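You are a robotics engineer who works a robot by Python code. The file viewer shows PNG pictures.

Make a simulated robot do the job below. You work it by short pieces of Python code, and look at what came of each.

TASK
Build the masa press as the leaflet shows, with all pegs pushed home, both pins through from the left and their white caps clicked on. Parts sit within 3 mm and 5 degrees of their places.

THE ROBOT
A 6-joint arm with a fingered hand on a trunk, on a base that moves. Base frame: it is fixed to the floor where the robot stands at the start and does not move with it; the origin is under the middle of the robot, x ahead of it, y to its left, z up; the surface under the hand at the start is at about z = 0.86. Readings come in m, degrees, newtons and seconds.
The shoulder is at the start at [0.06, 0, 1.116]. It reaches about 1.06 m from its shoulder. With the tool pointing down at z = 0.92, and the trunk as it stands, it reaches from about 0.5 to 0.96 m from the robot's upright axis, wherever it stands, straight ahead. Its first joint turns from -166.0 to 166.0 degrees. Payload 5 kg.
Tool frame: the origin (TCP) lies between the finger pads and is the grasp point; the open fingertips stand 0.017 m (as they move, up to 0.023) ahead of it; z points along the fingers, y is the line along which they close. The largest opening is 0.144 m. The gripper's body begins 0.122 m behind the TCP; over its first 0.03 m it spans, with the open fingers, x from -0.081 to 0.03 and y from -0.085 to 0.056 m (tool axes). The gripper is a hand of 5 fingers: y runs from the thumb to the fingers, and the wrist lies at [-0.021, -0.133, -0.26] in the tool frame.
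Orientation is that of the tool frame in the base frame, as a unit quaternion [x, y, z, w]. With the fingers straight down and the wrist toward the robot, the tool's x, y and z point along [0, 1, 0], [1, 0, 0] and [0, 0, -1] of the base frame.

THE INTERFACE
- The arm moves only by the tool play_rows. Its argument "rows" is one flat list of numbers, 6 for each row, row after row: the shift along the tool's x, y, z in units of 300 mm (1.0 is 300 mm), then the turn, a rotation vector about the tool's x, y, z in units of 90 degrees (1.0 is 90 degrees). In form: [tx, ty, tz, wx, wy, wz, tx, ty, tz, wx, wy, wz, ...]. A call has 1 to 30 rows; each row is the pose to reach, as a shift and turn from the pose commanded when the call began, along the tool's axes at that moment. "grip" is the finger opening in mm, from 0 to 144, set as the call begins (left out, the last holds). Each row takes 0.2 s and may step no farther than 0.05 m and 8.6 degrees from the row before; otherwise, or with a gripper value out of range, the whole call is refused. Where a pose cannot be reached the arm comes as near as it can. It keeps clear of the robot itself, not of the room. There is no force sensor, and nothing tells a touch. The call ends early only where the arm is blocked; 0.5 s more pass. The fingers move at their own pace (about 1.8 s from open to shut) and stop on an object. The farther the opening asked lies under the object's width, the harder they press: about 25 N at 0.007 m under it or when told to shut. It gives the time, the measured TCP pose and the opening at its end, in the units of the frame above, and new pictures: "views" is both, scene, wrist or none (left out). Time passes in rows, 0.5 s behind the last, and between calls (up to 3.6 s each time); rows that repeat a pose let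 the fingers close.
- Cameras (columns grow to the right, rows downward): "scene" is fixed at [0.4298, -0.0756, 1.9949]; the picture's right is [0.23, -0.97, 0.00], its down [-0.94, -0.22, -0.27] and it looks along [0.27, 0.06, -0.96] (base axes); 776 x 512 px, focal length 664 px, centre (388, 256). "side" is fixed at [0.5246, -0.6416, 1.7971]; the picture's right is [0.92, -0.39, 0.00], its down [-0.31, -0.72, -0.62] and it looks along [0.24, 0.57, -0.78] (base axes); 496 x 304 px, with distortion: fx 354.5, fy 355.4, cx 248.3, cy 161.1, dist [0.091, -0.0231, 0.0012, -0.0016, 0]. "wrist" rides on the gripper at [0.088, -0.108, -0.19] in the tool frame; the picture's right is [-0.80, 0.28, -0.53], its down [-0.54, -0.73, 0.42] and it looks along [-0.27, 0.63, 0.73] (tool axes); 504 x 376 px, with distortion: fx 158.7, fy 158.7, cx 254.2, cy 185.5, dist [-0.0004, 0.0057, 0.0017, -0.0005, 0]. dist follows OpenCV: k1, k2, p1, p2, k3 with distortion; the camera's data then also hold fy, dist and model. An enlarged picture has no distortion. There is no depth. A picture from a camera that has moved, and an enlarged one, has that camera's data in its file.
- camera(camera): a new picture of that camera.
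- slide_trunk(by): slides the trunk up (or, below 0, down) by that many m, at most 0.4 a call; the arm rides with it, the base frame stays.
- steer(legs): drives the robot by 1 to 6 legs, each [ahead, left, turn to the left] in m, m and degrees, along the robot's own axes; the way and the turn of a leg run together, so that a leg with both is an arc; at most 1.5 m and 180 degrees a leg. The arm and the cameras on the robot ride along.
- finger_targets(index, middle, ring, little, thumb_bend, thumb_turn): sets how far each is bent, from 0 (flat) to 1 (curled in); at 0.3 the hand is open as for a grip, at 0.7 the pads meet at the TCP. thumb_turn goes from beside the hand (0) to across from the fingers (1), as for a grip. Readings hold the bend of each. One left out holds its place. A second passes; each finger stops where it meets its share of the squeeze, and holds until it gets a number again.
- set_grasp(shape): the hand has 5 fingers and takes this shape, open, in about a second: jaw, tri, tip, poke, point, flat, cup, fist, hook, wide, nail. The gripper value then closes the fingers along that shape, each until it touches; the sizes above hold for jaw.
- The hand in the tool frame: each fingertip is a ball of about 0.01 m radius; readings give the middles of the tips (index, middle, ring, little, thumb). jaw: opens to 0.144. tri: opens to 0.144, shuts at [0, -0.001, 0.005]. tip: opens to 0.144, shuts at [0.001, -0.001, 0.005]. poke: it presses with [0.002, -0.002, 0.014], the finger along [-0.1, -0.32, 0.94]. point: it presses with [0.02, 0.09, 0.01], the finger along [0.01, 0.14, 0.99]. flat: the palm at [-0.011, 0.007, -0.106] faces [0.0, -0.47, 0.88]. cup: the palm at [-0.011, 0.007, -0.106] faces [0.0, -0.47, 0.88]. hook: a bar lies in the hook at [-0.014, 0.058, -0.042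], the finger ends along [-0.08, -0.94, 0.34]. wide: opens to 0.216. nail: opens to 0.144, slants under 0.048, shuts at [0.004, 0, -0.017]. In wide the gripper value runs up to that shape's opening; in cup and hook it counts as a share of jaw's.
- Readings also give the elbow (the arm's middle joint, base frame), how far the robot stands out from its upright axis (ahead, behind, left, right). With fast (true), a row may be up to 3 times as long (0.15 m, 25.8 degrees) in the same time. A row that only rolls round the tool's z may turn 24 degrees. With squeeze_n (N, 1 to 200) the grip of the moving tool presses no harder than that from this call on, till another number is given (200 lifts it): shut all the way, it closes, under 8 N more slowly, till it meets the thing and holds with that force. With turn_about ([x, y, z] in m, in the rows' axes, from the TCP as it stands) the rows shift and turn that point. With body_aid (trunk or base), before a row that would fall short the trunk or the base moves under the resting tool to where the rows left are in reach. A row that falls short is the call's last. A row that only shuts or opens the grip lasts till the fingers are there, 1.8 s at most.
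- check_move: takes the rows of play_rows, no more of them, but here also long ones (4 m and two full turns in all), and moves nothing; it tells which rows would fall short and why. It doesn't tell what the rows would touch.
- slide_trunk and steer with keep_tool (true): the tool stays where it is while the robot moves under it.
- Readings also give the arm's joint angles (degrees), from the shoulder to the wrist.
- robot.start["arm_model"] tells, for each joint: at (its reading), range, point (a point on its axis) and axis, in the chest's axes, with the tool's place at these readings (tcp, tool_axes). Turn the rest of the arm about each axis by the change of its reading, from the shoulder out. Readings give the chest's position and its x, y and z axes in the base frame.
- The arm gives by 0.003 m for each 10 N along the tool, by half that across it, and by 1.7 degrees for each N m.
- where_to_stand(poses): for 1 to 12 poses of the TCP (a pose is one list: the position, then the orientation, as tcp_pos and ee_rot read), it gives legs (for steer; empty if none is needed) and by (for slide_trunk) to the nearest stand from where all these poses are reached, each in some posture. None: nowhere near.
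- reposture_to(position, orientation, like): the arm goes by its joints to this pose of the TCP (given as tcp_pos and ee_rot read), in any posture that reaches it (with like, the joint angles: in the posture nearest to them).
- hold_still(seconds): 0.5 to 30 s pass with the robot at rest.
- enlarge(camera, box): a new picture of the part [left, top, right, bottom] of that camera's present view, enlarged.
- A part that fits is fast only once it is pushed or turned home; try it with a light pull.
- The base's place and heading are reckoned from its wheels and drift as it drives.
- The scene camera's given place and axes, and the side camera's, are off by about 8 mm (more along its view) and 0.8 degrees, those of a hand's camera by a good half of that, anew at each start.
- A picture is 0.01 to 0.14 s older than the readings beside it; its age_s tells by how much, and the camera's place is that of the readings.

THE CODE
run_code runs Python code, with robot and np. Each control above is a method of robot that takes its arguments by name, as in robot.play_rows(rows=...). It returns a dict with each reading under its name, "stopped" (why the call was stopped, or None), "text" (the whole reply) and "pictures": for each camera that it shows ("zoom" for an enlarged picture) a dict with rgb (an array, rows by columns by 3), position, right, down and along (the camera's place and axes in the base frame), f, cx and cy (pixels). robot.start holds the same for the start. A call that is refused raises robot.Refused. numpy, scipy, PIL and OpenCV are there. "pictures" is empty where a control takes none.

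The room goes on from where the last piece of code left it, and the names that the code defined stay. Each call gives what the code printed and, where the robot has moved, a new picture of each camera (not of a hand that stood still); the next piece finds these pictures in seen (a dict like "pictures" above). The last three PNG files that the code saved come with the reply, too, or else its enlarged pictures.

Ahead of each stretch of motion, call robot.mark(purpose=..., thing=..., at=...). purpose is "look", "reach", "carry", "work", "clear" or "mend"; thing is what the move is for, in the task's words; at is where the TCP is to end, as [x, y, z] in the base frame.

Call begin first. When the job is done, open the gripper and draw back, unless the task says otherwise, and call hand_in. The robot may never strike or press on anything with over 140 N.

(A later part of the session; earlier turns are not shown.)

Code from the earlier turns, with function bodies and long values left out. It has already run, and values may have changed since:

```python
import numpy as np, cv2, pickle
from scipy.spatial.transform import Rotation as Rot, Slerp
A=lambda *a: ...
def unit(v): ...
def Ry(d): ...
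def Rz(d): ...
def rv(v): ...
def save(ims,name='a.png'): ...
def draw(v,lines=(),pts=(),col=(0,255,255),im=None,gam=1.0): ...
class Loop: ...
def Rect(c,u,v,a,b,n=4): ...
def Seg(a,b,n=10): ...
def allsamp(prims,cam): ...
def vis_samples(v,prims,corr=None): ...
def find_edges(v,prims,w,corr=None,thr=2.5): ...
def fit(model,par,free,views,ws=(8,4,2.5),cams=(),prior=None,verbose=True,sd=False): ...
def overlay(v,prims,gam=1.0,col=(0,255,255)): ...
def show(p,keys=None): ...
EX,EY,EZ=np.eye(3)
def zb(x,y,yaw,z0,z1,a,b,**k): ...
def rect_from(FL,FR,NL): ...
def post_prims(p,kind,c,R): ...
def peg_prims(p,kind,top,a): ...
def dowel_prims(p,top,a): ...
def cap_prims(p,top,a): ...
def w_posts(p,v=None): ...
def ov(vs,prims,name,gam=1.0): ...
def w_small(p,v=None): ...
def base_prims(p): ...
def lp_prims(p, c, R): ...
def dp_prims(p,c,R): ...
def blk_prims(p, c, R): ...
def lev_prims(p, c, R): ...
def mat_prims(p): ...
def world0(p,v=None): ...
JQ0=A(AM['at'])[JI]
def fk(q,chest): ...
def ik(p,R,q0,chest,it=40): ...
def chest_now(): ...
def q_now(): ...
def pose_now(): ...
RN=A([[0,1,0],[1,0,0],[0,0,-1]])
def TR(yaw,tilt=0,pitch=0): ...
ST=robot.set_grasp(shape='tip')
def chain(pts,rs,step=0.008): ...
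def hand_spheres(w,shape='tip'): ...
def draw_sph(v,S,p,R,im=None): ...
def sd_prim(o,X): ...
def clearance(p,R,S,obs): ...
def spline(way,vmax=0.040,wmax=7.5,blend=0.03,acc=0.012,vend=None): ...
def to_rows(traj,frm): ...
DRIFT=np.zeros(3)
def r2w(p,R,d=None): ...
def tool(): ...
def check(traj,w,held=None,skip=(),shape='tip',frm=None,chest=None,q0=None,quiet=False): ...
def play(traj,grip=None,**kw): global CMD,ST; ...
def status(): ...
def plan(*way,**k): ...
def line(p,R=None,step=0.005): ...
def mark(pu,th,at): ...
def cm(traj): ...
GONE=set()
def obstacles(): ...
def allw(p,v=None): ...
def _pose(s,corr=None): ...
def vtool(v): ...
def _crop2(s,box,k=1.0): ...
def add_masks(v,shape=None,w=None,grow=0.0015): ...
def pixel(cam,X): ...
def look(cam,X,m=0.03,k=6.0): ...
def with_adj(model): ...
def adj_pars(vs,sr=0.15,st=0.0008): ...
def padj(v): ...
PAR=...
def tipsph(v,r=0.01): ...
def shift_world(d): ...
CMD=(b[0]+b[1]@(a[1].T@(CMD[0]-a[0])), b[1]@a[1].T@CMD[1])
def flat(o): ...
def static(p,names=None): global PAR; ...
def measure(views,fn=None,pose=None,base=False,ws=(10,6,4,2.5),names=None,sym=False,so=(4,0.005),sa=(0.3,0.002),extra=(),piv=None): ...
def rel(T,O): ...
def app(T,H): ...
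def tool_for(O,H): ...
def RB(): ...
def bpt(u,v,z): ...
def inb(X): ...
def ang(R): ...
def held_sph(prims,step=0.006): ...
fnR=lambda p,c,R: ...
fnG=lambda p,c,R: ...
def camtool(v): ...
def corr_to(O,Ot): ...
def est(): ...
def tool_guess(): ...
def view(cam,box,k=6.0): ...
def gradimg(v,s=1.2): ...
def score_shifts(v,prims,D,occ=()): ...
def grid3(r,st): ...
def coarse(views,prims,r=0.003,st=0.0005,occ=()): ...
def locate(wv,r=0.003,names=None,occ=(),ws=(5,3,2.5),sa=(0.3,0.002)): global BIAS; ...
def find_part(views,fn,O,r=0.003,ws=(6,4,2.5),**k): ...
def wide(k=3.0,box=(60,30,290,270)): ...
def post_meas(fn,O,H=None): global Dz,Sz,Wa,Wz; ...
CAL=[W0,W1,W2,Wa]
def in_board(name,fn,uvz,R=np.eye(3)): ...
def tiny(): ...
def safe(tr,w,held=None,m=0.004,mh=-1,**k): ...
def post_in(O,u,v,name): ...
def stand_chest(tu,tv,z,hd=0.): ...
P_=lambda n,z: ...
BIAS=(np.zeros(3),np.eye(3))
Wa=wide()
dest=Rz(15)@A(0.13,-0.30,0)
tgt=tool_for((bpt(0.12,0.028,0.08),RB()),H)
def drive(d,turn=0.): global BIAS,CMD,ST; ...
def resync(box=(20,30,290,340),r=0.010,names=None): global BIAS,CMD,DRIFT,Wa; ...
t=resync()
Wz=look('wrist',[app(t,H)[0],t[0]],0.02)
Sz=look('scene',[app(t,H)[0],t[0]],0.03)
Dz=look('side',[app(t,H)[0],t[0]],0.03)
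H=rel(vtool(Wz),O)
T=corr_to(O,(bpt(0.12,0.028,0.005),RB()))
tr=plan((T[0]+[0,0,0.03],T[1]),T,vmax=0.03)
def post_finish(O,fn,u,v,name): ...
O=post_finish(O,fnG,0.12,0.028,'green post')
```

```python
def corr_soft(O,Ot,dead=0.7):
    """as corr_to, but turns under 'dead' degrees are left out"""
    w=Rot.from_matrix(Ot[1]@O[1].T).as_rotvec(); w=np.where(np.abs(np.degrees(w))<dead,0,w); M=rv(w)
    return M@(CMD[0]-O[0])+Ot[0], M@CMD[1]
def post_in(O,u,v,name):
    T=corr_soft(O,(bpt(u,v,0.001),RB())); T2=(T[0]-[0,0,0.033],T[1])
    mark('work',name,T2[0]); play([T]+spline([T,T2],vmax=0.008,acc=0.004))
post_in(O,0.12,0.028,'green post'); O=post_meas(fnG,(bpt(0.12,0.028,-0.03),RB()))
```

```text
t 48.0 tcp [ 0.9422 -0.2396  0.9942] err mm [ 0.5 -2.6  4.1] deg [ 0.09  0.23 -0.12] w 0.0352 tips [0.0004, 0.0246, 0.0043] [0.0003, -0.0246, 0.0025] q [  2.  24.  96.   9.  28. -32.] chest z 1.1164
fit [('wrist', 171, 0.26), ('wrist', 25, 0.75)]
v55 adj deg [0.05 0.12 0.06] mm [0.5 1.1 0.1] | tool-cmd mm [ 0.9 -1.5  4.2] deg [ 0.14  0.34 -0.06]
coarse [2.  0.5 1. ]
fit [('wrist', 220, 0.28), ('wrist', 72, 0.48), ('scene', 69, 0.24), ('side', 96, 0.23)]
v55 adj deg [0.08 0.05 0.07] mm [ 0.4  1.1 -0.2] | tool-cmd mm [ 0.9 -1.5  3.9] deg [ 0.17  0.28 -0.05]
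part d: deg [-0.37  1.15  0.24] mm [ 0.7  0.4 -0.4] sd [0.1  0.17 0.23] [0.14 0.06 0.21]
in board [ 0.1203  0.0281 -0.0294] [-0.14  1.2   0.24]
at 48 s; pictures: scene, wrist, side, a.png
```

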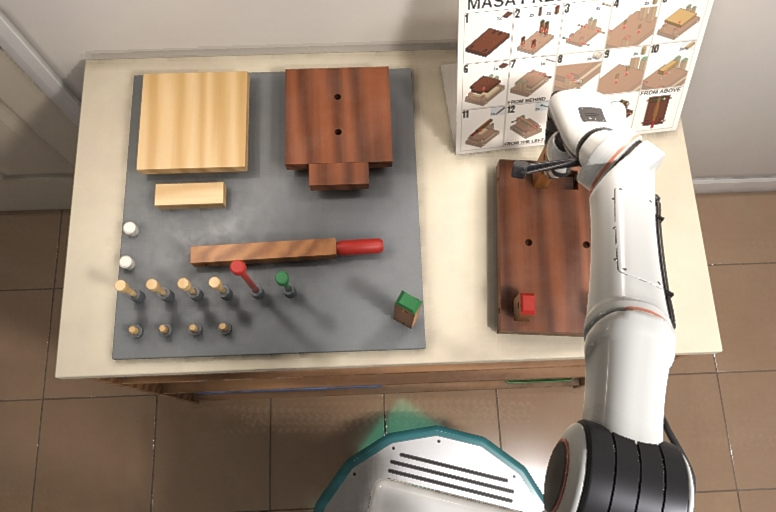

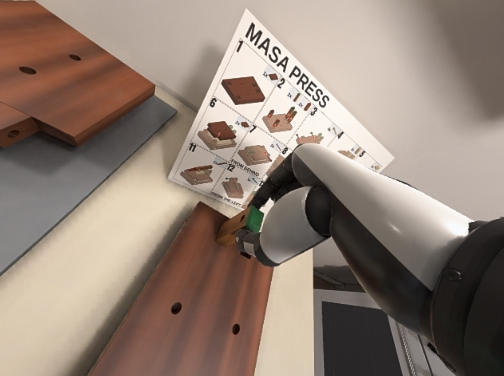

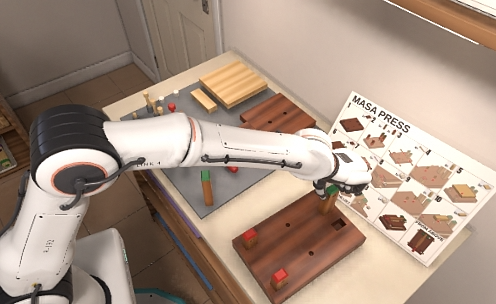

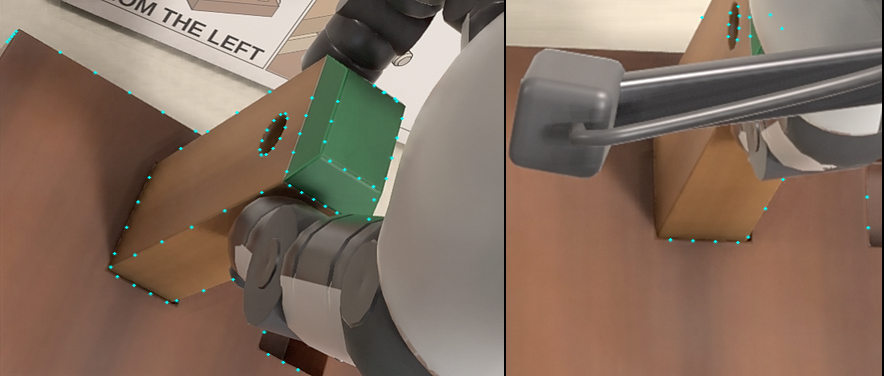

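```python
in_board('postGL',fnG,[0.12,0.028,-0.03])
mark('clear','green post',CMD[0]+[0,0,0.05]); play([CMD],grip=56)
Rg=TR(PAR['G2_yaw']); pg=A(PAR['G2_x'],PAR['G2_y'],PAR['mz']+PAR['G_H']-0.007)
tr=plan((CMD[0]+[0,0,0.075],CMD[1]),(pg+[0,0,0.08],Rg),(pg,Rg),vmax=0.048,blend=0.04); safe(tr,0.056)
mark('reach','green post',pg); play(tr)
BIAS=(np.zeros(3),np.eye(3))
Wa=wide(); t=locate([Wa]); CAL.append(Wa)
print('post in tool',rel(t,(A(PAR['G2_x'],PAR['G2_y'],PAR['mz']),np.eye(3)))[0]); tiny()
```

```text
t 49.6 tcp [ 0.9413 -0.2383  0.9903] err mm [-0.4 -1.3  0.2] deg [ 0.02  0.14 -0.12] w 0.0552 tips [0.0001, 0.0375, 0.0059] [-0.0006, -0.039, 0.0041] q [  2.  24.  96.  10.  27. -33.] chest z 1.1161
rows 15 | hand [('postGL', 8, 0), ('G2', 10, 13)] | held [] | ik bad [] | q end [ -10.   -3.  130.   34.   54. -111.] max dq [ 2.  4.  5.  6.  5. 12.] min|q5| 27.0
t 53.2 tcp [ 0.6459 -0.0637  0.9957] err mm [ 0.7 -1.6  0.7] deg [-0.24 -0.08 -0.14] w 0.0553 tips [0.0001, 0.0375, 0.0059] [-0.0006, -0.039, 0.0041] q [ -10.   -3.  130.   34.   54. -110.] chest z 1.1151
fit [('wrist', 1076, 0.22)]
v59 adj deg [-0.12  0.01 -0.08] mm [0.8 1.1 0.4] | tool-cmd mm [0.8 1.1 0.4] deg [-0.12  0.01 -0.08]
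post in tool [ 0.0005 -0.001   0.1252]
at 53 s; pictures: scene, wrist, side
```

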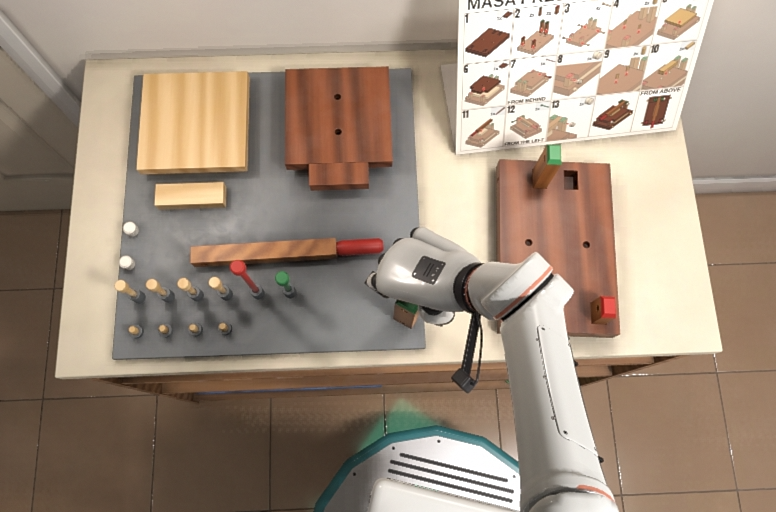

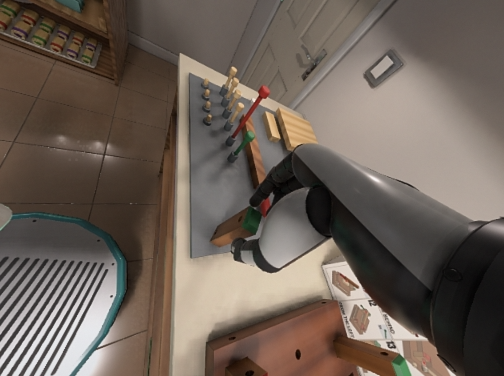

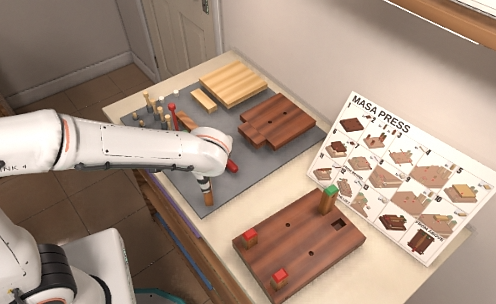

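```python
play([CMD],grip=26)
GONE.add('G2'); Wz=look('wrist',tool()[0]+[0,0,-0.05],0.05)
O=find_part([Wz,look('side',tool()[0]+[0,0,-0.07],0.06)],fnG,(A(PAR['G2_x'],PAR['G2_y'],PAR['mz']),Rz(PAR['G2_yaw'])),sa=(0.05,0.0003))
H=rel(vtool(Wz),O); print(H[0],ang(RN.T@H[1]))
tgt=tool_for((bpt(0.12,-0.028,0.007)+[0.0005,0.0015,0],RB()),H)
tr=plan((CMD[0]+[0,0,0.11],CMD[1]),(bpt(0.02,-0.02,0.205),TR(25)),(tgt[0]+[0,0,0.06],tgt[1]),tgt,vmax=0.045,blend=0.035)
safe(tr,0.036,held_sph(fnG(PAR,*H)),mh=0.001)
mark('carry','green post',tgt[0]); play(tr); BIAS=(np.zeros(3),np.eye(3))
O=post_meas(fnG,app(est(),H),H)
```

```text
t 54.5 tcp [ 0.6458 -0.0639  0.9954] err mm [ 0.6 -1.8  0.4] deg [-0.24 -0.08 -0.27] w 0.0319 tips [0.0005, 0.0236, 0.0056] [-0.0001, -0.0265, 0.0039] q [ -10.   -3.  130.   34.   54. -110.] chest z 1.115
fit [('wrist', 88, 0.34), ('side', 51, 0.27)]
v60 adj deg [0.01 0.01 0.  ] mm [-0.   0.1  0. ] | tool-cmd mm [0.8 1.2 0.4] deg [-0.11  0.01 -0.08]
part d: deg [0.05 0.23 0.32] mm [-0.6  0.3  0.2] sd [0.08 0.09 0.23] [0.13 0.21 0.46]
[ 0.0012 -0.0005  0.1256] [ 0.26 -0.1   0.4 ]
rows 16 | hand [] | held [('mat', 3, 0), ('base', 7, 15), ('table', 13, 0), ('postGL', 27, 11)] | ik bad [] | q end [  8.  24.  90.  11.  38. -42.] max dq [ 5.  5.  6.  5.  5. 13.] min|q5| 38.0
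t 58.2 tcp [ 0.9529 -0.2952  1.0323] err mm [ 0.5 -0.2 -0. ] deg [-0.08  0.24 -0.32] w 0.0308 tips [0.0005, 0.0245, 0.0059] [0.0008, -0.0273, 0.0045] q [  8.  24.  89.  10.  38. -42.] chest z 1.1162
fit [('wrist', 178, 0.27), ('wrist', 60, 0.32)]
v62 adj deg [ 0.01  0.12 -0.11] mm [ 0.2 -1.2  1. ] | tool-cmd mm [ 0.2 -1.2  1. ] deg [ 0.01  0.12 -0.11]
fit [('wrist', 254, 0.28), ('wrist', 138, 0.49), ('scene', 93, 0.57), ('side', 123, 0.35)]
v62 adj deg [ 0.03  0.16 -0.09] mm [ 0.5 -1.3  1. ] | tool-cmd mm [ 0.5 -1.3  1. ] deg [ 0.03  0.16 -0.09]
part d: deg [-0.18 -0.07 -0.3 ] mm [ 0.1  0.3 -0.1] sd [0.04 0.07 0.2 ] [0.12 0.07 0.17]
in board [ 0.1202 -0.0284  0.0085] [-0.16  0.09 -0.41]
at 58 s; pictures: scene, wrist, side, a.png
```

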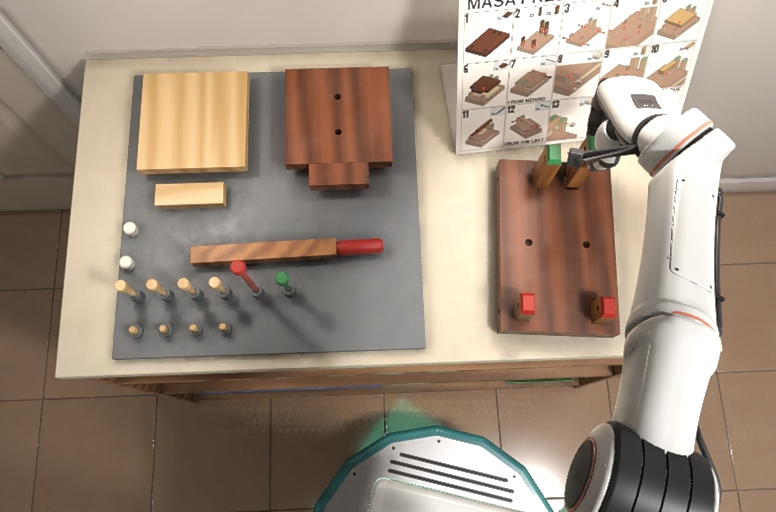

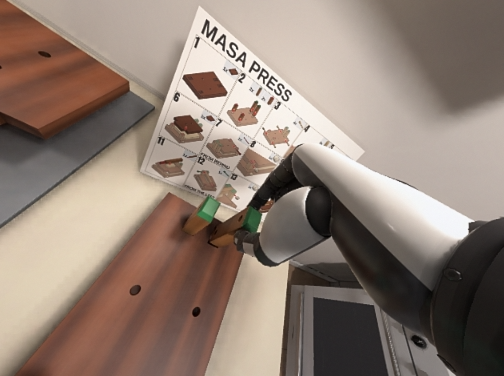

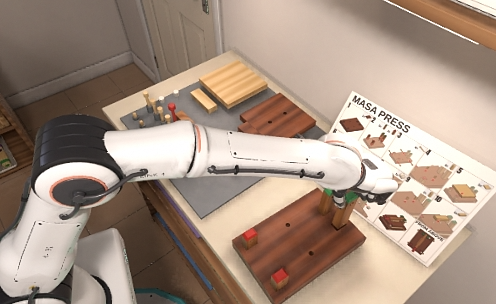

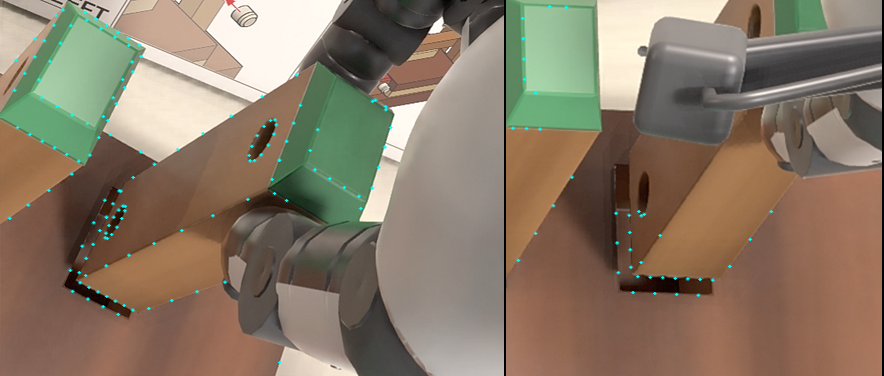

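```python
post_in(O,0.12,-0.028,'green post'); O=post_meas(fnG,(bpt(0.12,-0.028,-0.03),RB()))
in_board('postGR',fnG,[0.12,-0.028,-0.03])
def arm_sph(q,ch):
    pts=fk(q,ch)[2]; return A(chain([pts[4],pts[2],pts[1]],[0.06,0.065,0.075],0.04))
def evalpose(p,R,w,skip=(),ch=None,q0=None,shape='tip'):
    ch=ch or r2w(*chest_now()); q,e=ik(A(p),R,JQ0 if q0 is None else q0,ch,120)
    obs={k:v for k,v in obstacles().items() if k not in skip}; c=clearance(A(p),R,hand_spheres(w,shape),obs); k=min(c,key=c.get)
    ca=clearance(np.zeros(3),np.eye(3),arm_sph(q,ch),obs); ka=min(ca,key=ca.get)
    return '%s %s hand %s %d arm %s %d'%(np.round(q).astype(int),'FAIL %.3f'%e if e>1e-3 else 'ok',k,c[k]*1000,ka,ca[ka]*1000)
for n,a in (('p1',-45),('p2',-45),('p4',-45),('p1',55),('p3',55),('p4',55)):
    for yaw in ((-60,-40,-20,0,20,50) if a<0 else (15,40,60,80,105)):
        R=TR(yaw,a); g=A(PAR[n+'_x'],PAR[n+'_y'],PAR['pg_z']-0.006); print(n,a,yaw,evalpose(g-R[:,2]*0.005,R,0.032,skip=(n,)))
for nm,u,s,t in (('Lf',.12,1,45),('Ln',-.12,1,45),('Rf',.12,-1,-35),('Rn',-.12,-1,-35)):
    for pitch in (0,20):
        for v in (0.19,0.125):
            R=TR(PAR['b_yaw'],t,pitch); print(nm,pitch,v,evalpose(bpt(u,s*v,-0.0155)-R[:,2]*0.005,R,0.03))
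```

```text
t 60.0 tcp [ 0.9529 -0.2961  0.9954] err mm [ 0.8 -1.5  3.5] deg [-0.07  0.08 -0.23] w 0.0308 tips [0.0005, 0.0238, 0.0052] [0.0, -0.0269, 0.0035] q [  8.  26.  92.  14.  33. -43.] chest z 1.1163
fit [('wrist', 179, 0.35), ('wrist', 60, 0.54)]
v66 adj deg [ 0.05 -0.13 -0.01] mm [0.7 0.2 1.6] | tool-cmd mm [ 1.  -1.   2.7] deg [ 0.05 -0.01 -0.13]
fit [('wrist', 220, 0.34), ('wrist', 100, 0.49), ('scene', 84, 0.6), ('side', 91, 0.27)]
v66 adj deg [ 0.03 -0.12 -0.01] mm [0.7 0.1 1.8] | tool-cmd mm [ 1.  -1.1  2.8] deg [ 0.04 -0.   -0.12]
part d: deg [-0.36  0.2  -0.36] mm [0.2 0.1 0.1] sd [0.11 0.19 0.25] [0.13 0.07 0.22]
in board [ 0.1202 -0.0282 -0.0294] [-0.31  0.27 -0.36]
p1 -45 -60 [-84  51  70 -85  97 151] ok hand p2 -1 arm table 225
p1 -45 -40 [-82  39  92 -88  71 161] ok hand p2 4 arm p2 229
p1 -45 -20 [ -77   31  106 -100   48  170] ok hand p2 2 arm rpin 194
p1 -45 0 [-68  26 113  66 -28  24] ok hand p3 -14 arm rpin 132
p1 -45 20 [-58  27 112 -12 -18  76] ok hand p3 -6 arm rpin 70
p1 -45 50 [-48  37  96  77  42 -69] ok hand rpin -6 arm rpin 21
p2 -45 -60 [-82  44  83 -84  91 158] ok hand p3 -1 arm p1 218
p2 -45 -40 [-80  33 102 -90  68 166] ok hand p3 4 arm rpin 224
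p2 -45 -20 [ -74   26  115 -106   46  172] FAIL 0.024 hand p3 2 arm rpin 177
p2 -45 0 [-64  22 121  54 -27  33] ok hand p4 -14 arm rpin 127
p2 -45 20 [-54  23 119 -20 -22  83] ok hand p4 -6 arm rpin 81
p2 -45 50 [-43  34 101  76  46 -74] ok hand rpin -17 arm rpin 48
p4 -45 -60 [-78  32 104 -85  82 168] ok hand rpin -6 arm rpin 205
p4 -45 -40 [-74  23 119 -97  61 172] FAIL 0.017 hand rpin -9 arm rpin 188
p4 -45 -20 [ -66   16  130 -119   42  172] FAIL 0.084 hand rpin -12 arm rpin 170
p4 -45 0 [-54  14 133  30 -28  51] ok hand gpin -18 arm rpin 153
p4 -45 20 [ -42   17  129  129   30 -101] ok hand rpin -13 arm rpin 140
p4 -45 50 [-33  29 109  70  54 -82] ok hand rpin 0 arm rpin 132
p1 55 15 [-81  75  27 -99 128   2] FAIL 0.063 hand p2 38 arm table 208
p1 55 40 [-84  63  48 -94  97  13] ok hand p2 27 arm table 215
p1 55 60 [-84  47  78 -96  71  30] ok hand p2 18 arm table 225
p1 55 80 [ -81   36   97 -109   49   46] ok hand p2 10 arm p2 225
p1 55 105 [-72  28 112  39 -29 -83] ok hand p2 3 arm rpin 159
p3 55 15 [-78  66  44 -99 120   8] ok hand p2 22 arm p1 169
p3 55 40 [-80  46  80 -94  86  30] ok hand p2 9 arm p1 198
p3 55 60 [ -80   35  100 -102   65   42] ok hand p2 -4 arm p2 222
p3 55 80 [ -76   25  116 -122   47   59] ok hand p2 -8 arm rpin 192
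p3 55 105 [-65  18 127  21 -33 -67] ok hand p2 1 arm rpin 149
p4 55 15 [-76  56  63 -94 111  19] ok hand p3 22 arm p1 152
p4 55 40 [-78  40  91 -95  82  36] ok hand p3 9 arm p1 197
p4 55 60 [ -77   29  109 -106   63   48] ok hand p3 -4 arm rpin 201
p4 55 80 [ -73   20  124 -128   46   65] ok hand p3 -8 arm rpin 183
p4 55 105 [-60  14 133  12 -35 -60] ok hand p3 1 arm rpin 161
Lf 0 0.19 [-34  42  93 -94  59  49] ok hand table 13 arm gpin 102
Lf 0 0.125 [-28  40  98 -98  53  53] ok hand table 13 arm lev 130
Lf 20 0.19 [-31  49  75 -70  67   9] ok hand table 5 arm dp 144
Lf 20 0.125 [-26  46  80 -71  61  10] ok hand leaflet 2 arm dp 147
Ln 0 0.19 [-48  20 134 -99  65  71] ok hand table 13 arm gpin 144
Ln 0 0.125 [ -39   16  140 -107   60   75] ok hand table 13 arm mat 165
Ln 20 0.19 [-42  22 123 -75  61  37] ok hand table 5 arm rpin 113
Ln 20 0.125 [-34  18 128 -80  55  38] ok hand table 5 arm gpin 162
Rf 0 0.19 [ 32  67  46  31  80 -76] ok hand table 15 arm table 183
Rf 0 0.125 [ 28  58  64  38  71 -78] ok hand base 14 arm table 170
Rf 20 0.19 [ 28  87   5   0 108 -56] FAIL 0.031 hand table 6 arm postRR 112
Rf 20 0.125 [ 24  71  34   9  91 -54] ok hand table 6 arm postRR 159
Rn 0 0.19 [  48   42   94   33   78 -103] ok hand table 15 arm table 191
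Rn 0 0.125 [  44   35  106   40   72 -104] ok hand base 14 arm table 181
Rn 20 0.19 [ 42  44  83  13  80 -77] ok hand table 6 arm table 212
Rn 20 0.125 [ 38  37  95  19  73 -76] ok hand table 6 arm table 202
at 60 s; pictures: scene, wrist, side, a.png
```

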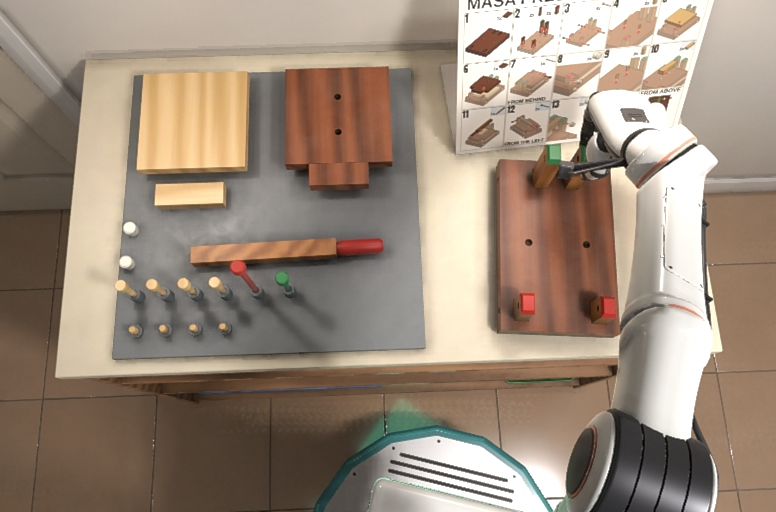

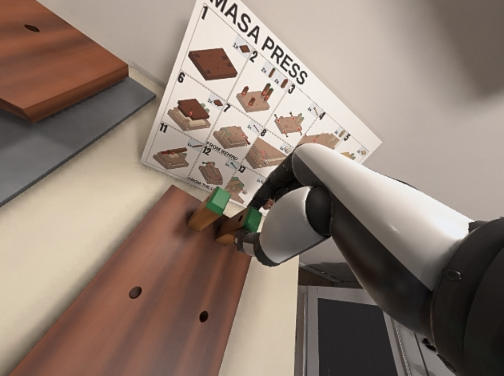

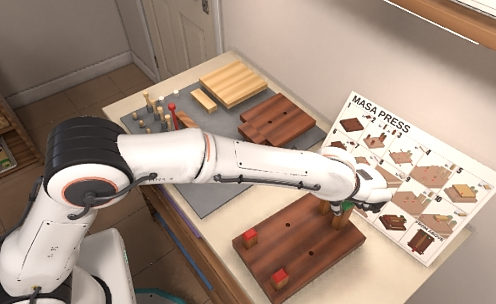

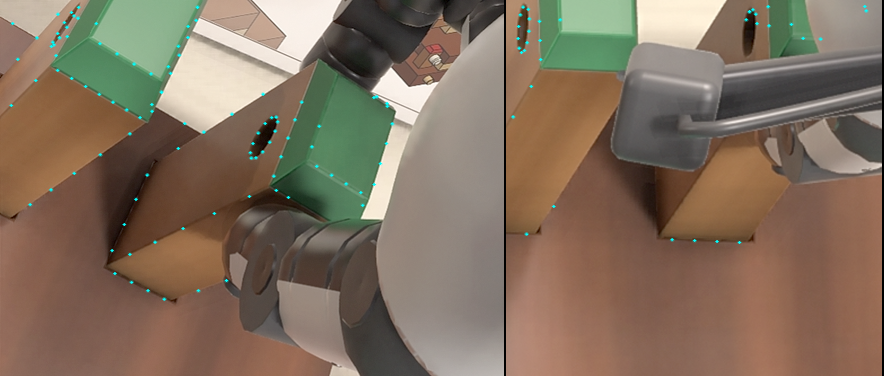

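```python
mark('clear','green post',CMD[0]+[0,0,0.05]); play([CMD],grip=50)
def pegpose(n,yaw,a,down=0.0065,k='pg'):
    R=TR(yaw,a); return A(PAR[n+'_x'],PAR[n+'_y'],PAR[k+'_z']-down)-R[:,2]*0.005+R[:,1]*0.0007,R
pg,Rg=pegpose('p4',28,55)
tr1=plan((CMD[0]+[0,0,0.07],CMD[1]),([0.78,0.05,1.12],TR(20,30)),(pg+[0.01,0.0,0.15],Rg),(pg+[0,0,0.03],Rg),vmax=0.048,blend=0.05)
safe(tr1,0.05)
mark('reach','peg',pg); play(tr1[:3]) if False else None
play(tr1,grip=44)
BIAS=(np.zeros(3),np.eye(3))
Wa=view('wrist',[60,30,290,340],3.0); t=locate([Wa],r=0.006); CAL.append(Wa); print(Wa.read[0]-CMD[0])
Wz=look('wrist',[t[0],pg],0.035); Dz=look('side',[t[0],pg],0.04); Sz=look('scene',[t[0],pg],0.04)
save([draw_sph(v,tipsph(v)[[0,4]],*t,overlay(v,static(PAR),0.7)) for v in (Wz,Dz,Sz.around(t[0],0.05,376))],'a.png')
```

```text
t 61.7 tcp [ 0.9524 -0.2954  0.9912] err mm [ 0.3 -0.8 -0.7] deg [-0.08  0.24 -0.23] w 0.0496 tips [0.0001, 0.0353, 0.0067] [0.0002, -0.0364, 0.0036] q [  8.  26.  92.  14.  32. -43.] chest z 1.1162
rows 21 | hand [('postGR', 6, 0), ('p4', 25, 20), ('rpin', 34, 17), ('postGL', 36, 0)] | held [] | ik bad [] | q end [-77.  44.  78. -93.  97.  25.] max dq [ 7.  6.  6. 12.  7. 12.] min|q5| 32.0
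t 67.0 tcp [0.6159 0.2507 0.9876] err mm [ 1.5 -2.3 -0.3] deg [-0.09  0.36 -0.36] w 0.0434 tips [-0.0001, 0.0323, 0.0058] [-0.0003, -0.0327, 0.0042] q [-77.  44.  78. -93.  97.  25.] chest z 1.1156
fit [('wrist', 1452, 0.26)]
v70 adj deg [-0.22  0.38 -0.24] mm [0.1 1.7 0.4] | tool-cmd mm [0.1 1.7 0.4] deg [-0.22  0.38 -0.24]
[ 0.0015 -0.0023 -0.0003]
at 67 s; pictures: scene, wrist, side, a.png
```

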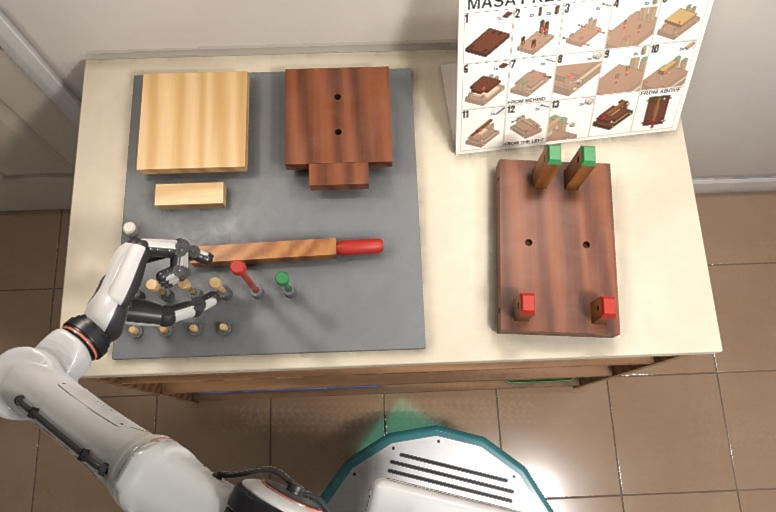

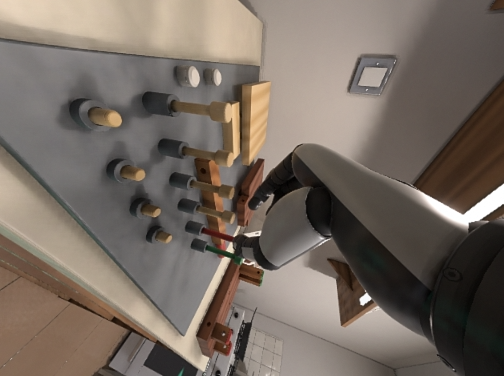

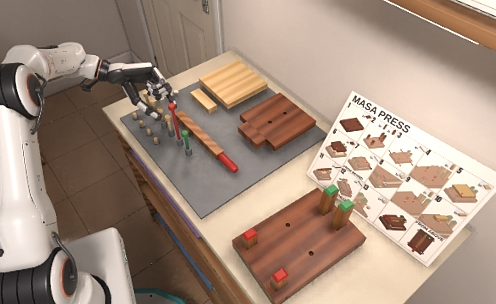

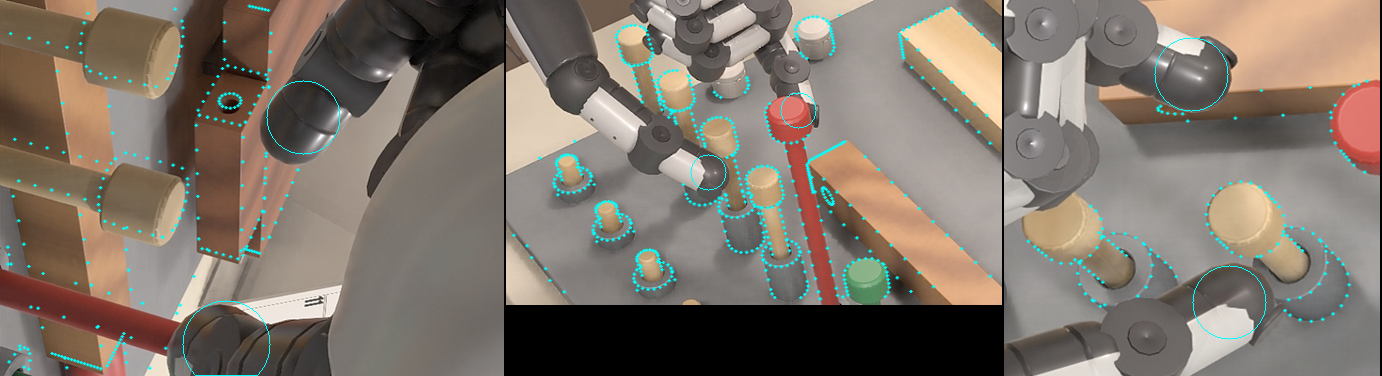

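```python
fnP=lambda p,c,R:peg_prims(p,'pg',c,R[:,2])
def peg_meas(O,fn=None,L=None,views=('scene','side'),loc=True,r=0.003,show_=True,H=None,so=(4,0.005)):
    """O: (head's outer middle, axes with z toward the tip)"""
    global Wa,Wz,Vs
    fn=fn or fnP; L=L or PAR['pg_L']
    if loc: Wa=view('wrist',[60,30,290,340],3.0)
    pts=[O[0],O[0]+O[1][:,2]*L]; Wz=look('wrist',pts,0.018); Vs=[look(c,pts,0.025) for c in views]
    wv=[Wa,Wz] if loc else [Wz]
    t=locate(wv) if loc else vtool(Wz)
    if H is not None: O=app(t,H)
    # coarse: the turn about the closing line and a shift
    best=None; occ=static(PAR); D=grid3(r,r/4); piv=t[0]+t[1][:,2]*0.005
    for a in np.arange(-6,6.1,1.5):
      for b in (-3,-1.5,0,1.5,3):
        M=rv(t[1][:,1]*np.radians(a)+np.cross(t[1][:,1],O[1][:,2])*np.radians(b)); Oc=(M@(O[0]-piv)+piv,M@O[1]); s=sum(score_shifts(v,fn(PAR,*Oc),D,occ) for v in [Wz]+Vs)*(1-0.05*(D**2).sum(1)/r**2)
        if best is None or s.max()>best[0]: best=(s.max(),(Oc[0]+D[s.argmax()],Oc[1]),a,b,D[s.argmax()])
    print('coarse',best[2:])
    O=measure(wv+Vs,fn,best[1],ws=(5,3,2.5),piv=piv,sa=(0.3,0.002) if loc else (0.03,0.0002),so=so)
    Hh=rel(vtool(Wz),O); print('in tool: head',np.round(Hh[0]*1000,1),'axis',Hh[1][:,2],'a',np.degrees(np.arctan2(Hh[1][0,2],Hh[1][2,2])).round(1))
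    if show_:
        pr=static(PAR)+fn(PAR,*O); m=(pts[0]+pts[1])/2
        save([overlay(v.around(m,L/2+0.025,400),pr,0.7) for v in [Wz]+Vs],'a.png')
    return O,Hh
def axes_z(z,y):
    z=unit(z); y=unit(y-z*(y@z)); return np.stack([np.cross(y,z),y,z],1)
tr=plan((pg-BIAS[0],Rg),vmax=0.015); safe(tr,0.034,skip=('p4',))
play(tr,grip=34); play([CMD],grip=10)
GONE.add('p4')
O,H=peg_meas((A(PAR['p4_x'],PAR['p4_y'],PAR['pg_z']),axes_z(-EZ,Rg[:,1])))
```

```text
rows 3 | hand [('p3', 20, 2), ('p2', 21, 2)] | held [] | ik bad [] | q end [-77.  46.  79. -93.  95.  29.] max dq [0. 1. 0. 0. 1. 1.] min|q5| 95.0
t 68.1 tcp [0.6142 0.2496 0.9572] err mm [-0.2 -1.7 -0.3] deg [-0.2   0.19 -0.09] w 0.0313 tips [0.0009, 0.0231, 0.0045] [0.0001, -0.0257, 0.0034] q [-77.  46.  79. -92.  95.  28.] chest z 1.1156
t 69.4 tcp [0.6151 0.2497 0.9579] err mm [ 0.7 -1.6  0.4] deg [-0.05  0.22 -0.29] w 0.0179 tips [0.0032, 0.0154, 0.0046] [0.0008, -0.0172, 0.0036] q [-77.  46.  79. -92.  95.  28.] chest z 1.1156
fit [('wrist', 1238, 0.31), ('wrist', 206, 0.34)]
v74 adj deg [-0.01 -0.01 -0.02] mm [ 0.4  0.6 -0.1] | tool-cmd mm [0.4 2.3 0.3] deg [-0.23  0.37 -0.26]
coarse (np.float64(4.5), 3, array([-0.    ,  0.0007, -0.    ]))
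fit [('wrist', 1282, 0.31), ('wrist', 246, 0.35), ('scene', 291, 0.33), ('side', 582, 0.28)]
v74 adj deg [-0.01 -0.02 -0.02] mm [ 0.4  0.6 -0.1] | tool-cmd mm [0.5 2.3 0.3] deg [-0.23  0.37 -0.26]
part d: deg [ 1.07  1.43 -0.02] mm [ 0.6 -0.5  0.2] sd [0.42 0.3  3.98] [0.13 0.12 0.07]
in tool: head [-6.2 -0.2  2. ] axis [ 0.8743 -0.0581  0.4818] a 61.1
at 69 s; pictures: scene, wrist, side, a.png
```

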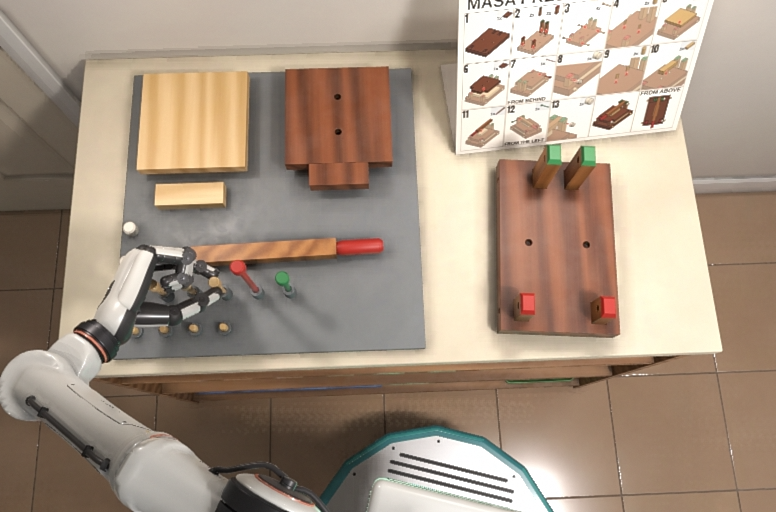

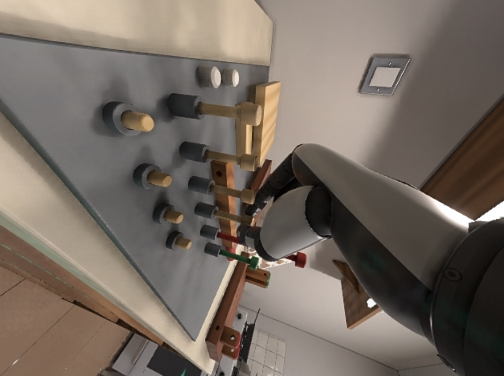

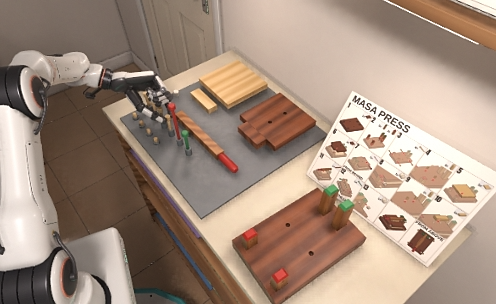

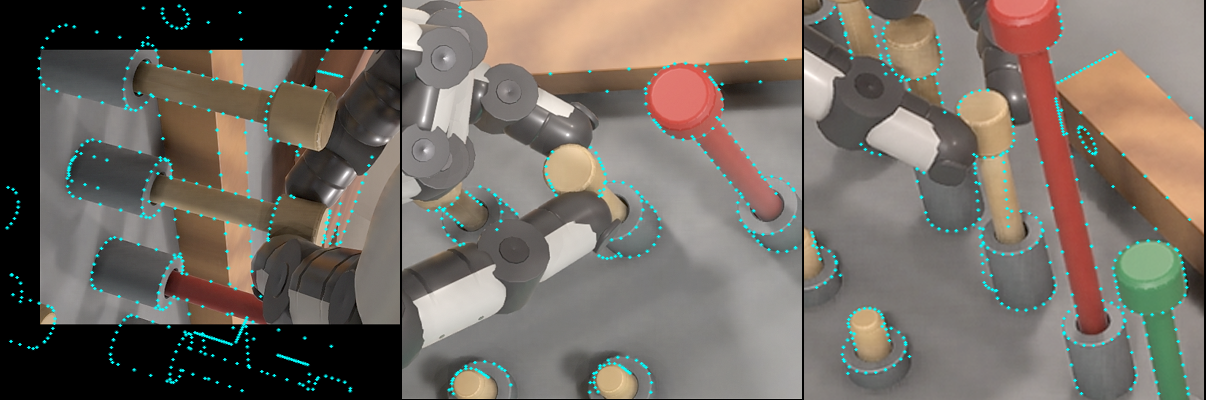

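```python
O0=(A(PAR['p4_x'],PAR['p4_y'],PAR['pg_z']),axes_z(-EZ,Rg[:,1]))
O=measure([Wa,Wz]+Vs,fnP,O0,ws=(6,4,3,2.5),piv=O0[0],so=(2,0.003)); H=rel(vtool(Wz),O); print(H[0],H[1][:,2],O[1][:,2])
m=O[0]-[0,0,0.035]
save([overlay(v.around(m,0.05,440),fnP(PAR,*O),0.7) for v in [Wz]+Vs],'a.png')
```

```text
fit [('wrist', 1271, 0.31), ('wrist', 236, 0.33), ('scene', 296, 0.3), ('side', 585, 0.26)]
v74 adj deg [-0.01 -0.01 -0.02] mm [ 0.4  0.6 -0.1] | tool-cmd mm [0.4 2.3 0.3] deg [-0.23  0.37 -0.26]
part d: deg [-0.79  0.56  0.  ] mm [ 0.   1.1 -0.2] sd [0.17 0.17 2.  ] [0.11 0.11 0.09]
[-0.0049 -0.0008  0.0009] [ 0.815  -0.0074  0.5794] [-0.0097 -0.0137 -0.9999]
at 69 s; pictures: a.png
```

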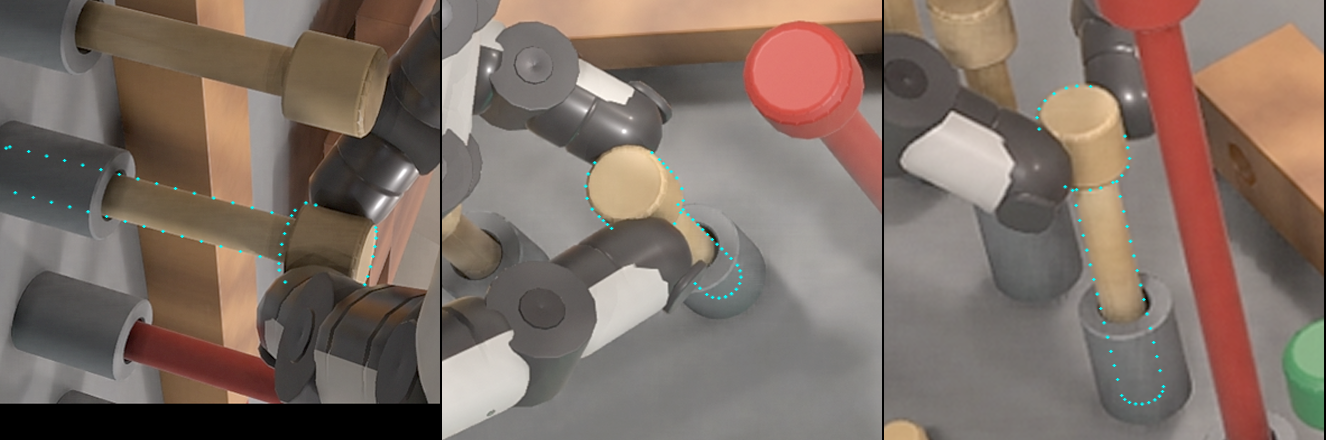

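```python
src=open('lib10.py').read().replace("return np.tanh(g/6).sum(1)","return (np.tanh(g/6)-0.3).sum(1)"); open('lib10.py','w').write(src)
_b=BIAS; exec(src); BIAS=_b
def tool_for_peg(H,head,axis,ydir):
    """tool pose that puts the held peg's head at 'head' along 'axis', the closing line nearest to ydir"""
    Rh=axes_z(H[1][:,2],EY); R=axes_z(axis,ydir)@Rh.T; return A(head)-R@H[0],R
def hole(u,s): return bpt(u,s*0.1,-PAR['sh_d'])
PAR['sh_d']=0.0155
def peg_carry_plan(H,u,s,gap=0.010,via=None,pitch=0):
    ax=-s*RB()[:,1]; yd=RB()@Ry(pitch)@EX
    T=tool_for_peg(H,hole(u,s)-ax*(PAR['pg_L']+gap),ax,yd)
    way=[(CMD[0]+[0,0,0.05],CMD[1]),(CMD[0]+[0,0,0.16],CMD[1])]+(via or [])+[(T[0]-ax*0.015+[0,0,0.10],T[1]),(T[0]-ax*0.02,T[1]),T]
    return plan(*way,vmax=0.048,blend=0.025),T
tr,T=peg_carry_plan(H,-0.12,-1,via=[(A(0.72,-0.15,1.12),TR(15,10))])
r=safe(tr,0.018,held_sph(fnP(PAR,*H)),skip=('holders',),mh=-0.002); print(np.round(r[0][::3]))
mark('carry','peg',T[0]); play(tr); BIAS=(A(0,-0.001,0),np.eye(3))
O,H=peg_meas(app(est(),H),H=H)
def peg_state(O,u,s,L=None,z=None,v0=0.1):
    L=L or PAR['pg_L']; tip=inb(O[0]+O[1][:,2]*L); hd=inb(O[0]); z=-PAR['sh_d'] if z is None else z; a=RB().T@O[1][:,2]
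    print('tip du,gap,dz mm',np.round(A(tip[0]-u,s*tip[1]-v0,tip[2]-z)*1000,1),'| head du,out,dz',np.round(A(hd[0]-u,s*hd[1]-v0,hd[2]-z)*1000,1),'| axis deg u,z',np.round(np.degrees([a[0],a[2]]),1))
peg_state(O,-0.12,-1); CAL.append(Wa)
```

```text
rows 26 | hand [('table', 15, 25), ('p3', 17, 0), ('p2', 25, 0), ('rpin', 33, 3)] | held [('rpin', -11, 5), ('mat', 4, 0), ('base', 10, 25), ('table', 14, 0)] | ik bad [] | q end [  48.   43.   93.   33.   79. -103.] max dq [12.  9. 11. 20.  8. 23.] min|q5| 39.0
Traceback (most recent call last):
  File "code44", line 15, in <module>
    r=safe(tr,0.018,held_sph(fnP(PAR,*H)),skip=('holders',),mh=-0.002); print(np.round(r[0][::3]))
  File "code31", line 7, in safe
    assert held is None or min(d for d,i in r[3].values())>mh,'held'
           ^^^^^^^^^^^^^^^^^^^^^^^^^^^^^^^^^^^^^^^^^^^^^^^^^^
AssertionError: held
at 69 s; pictures: none, as the robot has not moved
```

```python
def peg_carry_plan(H,u,s,gap=0.010,via=None,pitch=0,up=(0.08,0.01,0.13),L=None,tipat=None,lift=0.055,hi=0.10):
    ax=-s*RB()[:,1]; yd=RB()@Ry(pitch)@EX; L=L or PAR['pg_L']; tipat=hole(u,s) if tipat is None else tipat
    T=tool_for_peg(H,tipat-ax*(L+gap),ax,yd)
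    way=[(CMD[0]+[0,0,lift],CMD[1]),(CMD[0]+A(up),CMD[1])]+(via or [])+[(T[0]-ax*0.015+[0,0,hi],T[1]),(T[0]-ax*0.02,T[1]),T]
    return plan(*way,vmax=0.048,blend=0.02),T
tr,T=peg_carry_plan(H,-0.12,-1,via=[(A(0.76,-0.12,1.10),TR(15,10))])
r=safe(tr,0.018,held_sph(fnP(PAR,*H)),skip=('holders',),mh=0.002)
mark('carry','peg',T[0]); play(tr); BIAS=(A(0,-0.001,0),np.eye(3))
O,H=peg_meas(app(est(),H),H=H)
def peg_state(O,u,s,L=None,z=None,v0=0.1):
    L=L or PAR['pg_L']; tip=inb(O[0]+O[1][:,2]*L); hd=inb(O[0]); z=-PAR['sh_d'] if z is None else z; a=RB().T@O[1][:,2]
    print('tip du,gap,dz mm',np.round(A(tip[0]-u,s*tip[1]-v0,tip[2]-z)*1000,1),'| head du,out,dz',np.round(A(hd[0]-u,s*hd[1]-v0,hd[2]-z)*1000,1),'| axis deg u,z',np.round(np.degrees([a[0],a[2]]),1))
peg_state(O,-0.12,-1); CAL.append(Wa)
```

```text
rows 26 | hand [('table', 15, 25), ('p3', 17, 0), ('p2', 25, 0), ('rpin', 27, 3)] | held [('mat', 4, 0), ('base', 10, 25), ('table', 14, 0), ('postRR', 28, 20)] | ik bad [] | q end [  48.   43.   93.   33.   79. -103.] max dq [10.  9. 12. 20.  9. 23.] min|q5| 34.0
t 75.7 tcp [ 0.7482 -0.5088  0.8883] err mm [ 0.2 -1.4  0.5] deg [ 0.11  0.14 -0.18] w 0.0163 tips [0.0014, 0.0154, 0.0054] [0.0008, -0.0172, 0.0036] q [  48.   42.   93.   33.   78. -102.] chest z 1.1173
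fit [('wrist', 730, 0.23), ('wrist', 22, 0.37)]
v78 adj deg [ 0.06  0.01 -0.1 ] mm [-0.3 -1.   0.4] | tool-cmd mm [-0.3 -2.   0.4] deg [ 0.06  0.01 -0.1 ]
coarse (np.float64(-1.5), 0, array([-0.    , -0.    ,  0.0007]))
fit [('wrist', 785, 0.25), ('wrist', 75, 0.38), ('scene', 150, 0.34), ('side', 137, 0.49)]
v78 adj deg [ 0.07  0.01 -0.11] mm [-0.3 -1.   0.3] | tool-cmd mm [-0.3 -2.   0.3] deg [ 0.07  0.01 -0.11]
part d: deg [1.88 0.37 0.93] mm [ 0.8 -0.4 -1.9] sd [0.8  3.92 0.13] [0.14 0.07 0.23]
in tool: head [-6.1 -0.   1.5] axis [ 0.819  -0.0238  0.5733] a 55.0
tip du,gap,dz mm [-1.2 12.5 -0.1] | head du,out,dz [  0.1 103.5  -0.9] | axis deg u,z [-0.8  0.5]
at 76 s; pictures: scene, wrist, side, a.png
```

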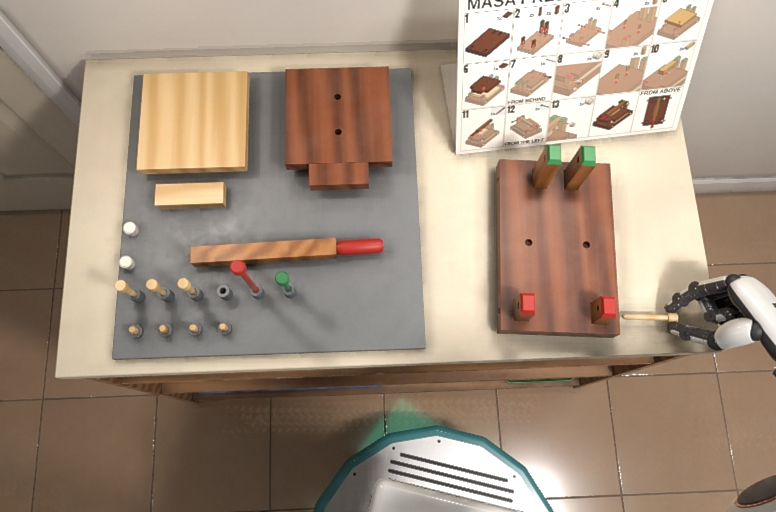

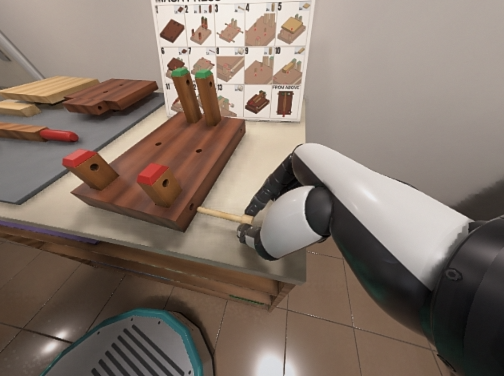

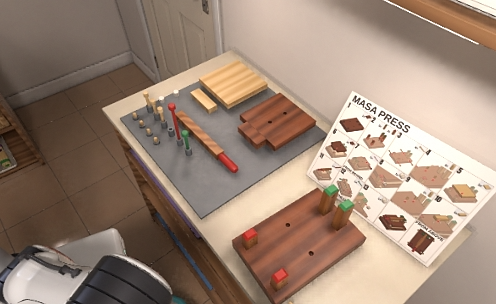

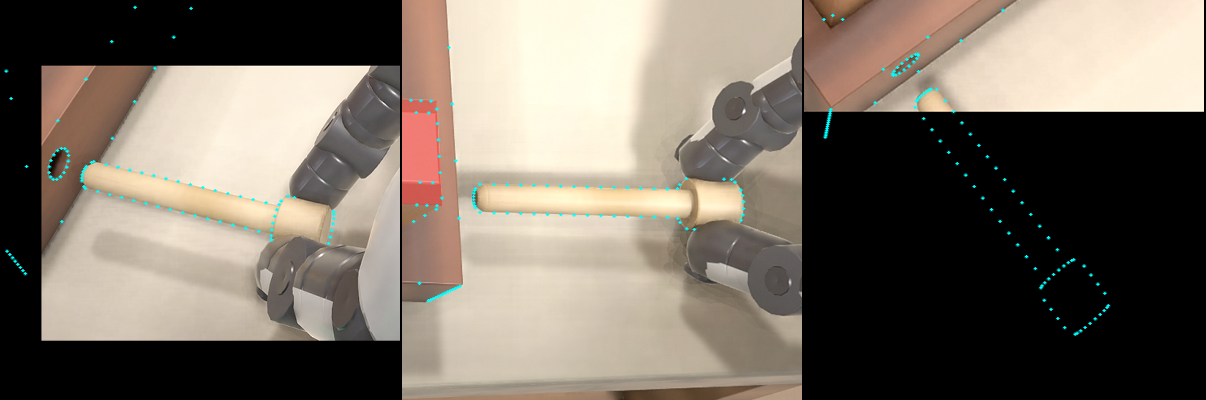

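```python
O=measure([Wa,Wz]+Vs,fnP,O,ws=(4,3,2.5),extra=('sh_d','pg_L','sh_r','pg_hl')); peg_state(O,-0.12,-1)
c=Wz.around(hole(-0.12,-1)+RB()@A(0,-0.01,0),0.022,500); save([overlay(c,static(PAR)+fnP(PAR,*O),0.6),draw(c,gam=0.5)],'a.png')
```

```text
fit [('wrist', 785, 0.24), ('wrist', 76, 0.24), ('scene', 148, 0.34), ('side', 137, 0.49)]
v78 adj deg [ 0.06  0.01 -0.1 ] mm [-0.3 -1.   0.4] | tool-cmd mm [-0.3 -2.   0.4] deg [ 0.06  0.01 -0.1 ]
{'sh_d': 0.0153, 'pg_L': 0.0907, 'sh_r': 0.0058, 'pg_hl': 0.0167}
part d: deg [-1.02 -0.21 -0.41] mm [-0.6  0.5  1.3] sd [0.83 3.92 0.12] [0.14 0.1  0.27]
tip du,gap,dz mm [-1.1 12.3 -0.6] | head du,out,dz [ -0.4 102.9   0.2] | axis deg u,z [-0.4 -0.6]
at 76 s; pictures: a.png
```

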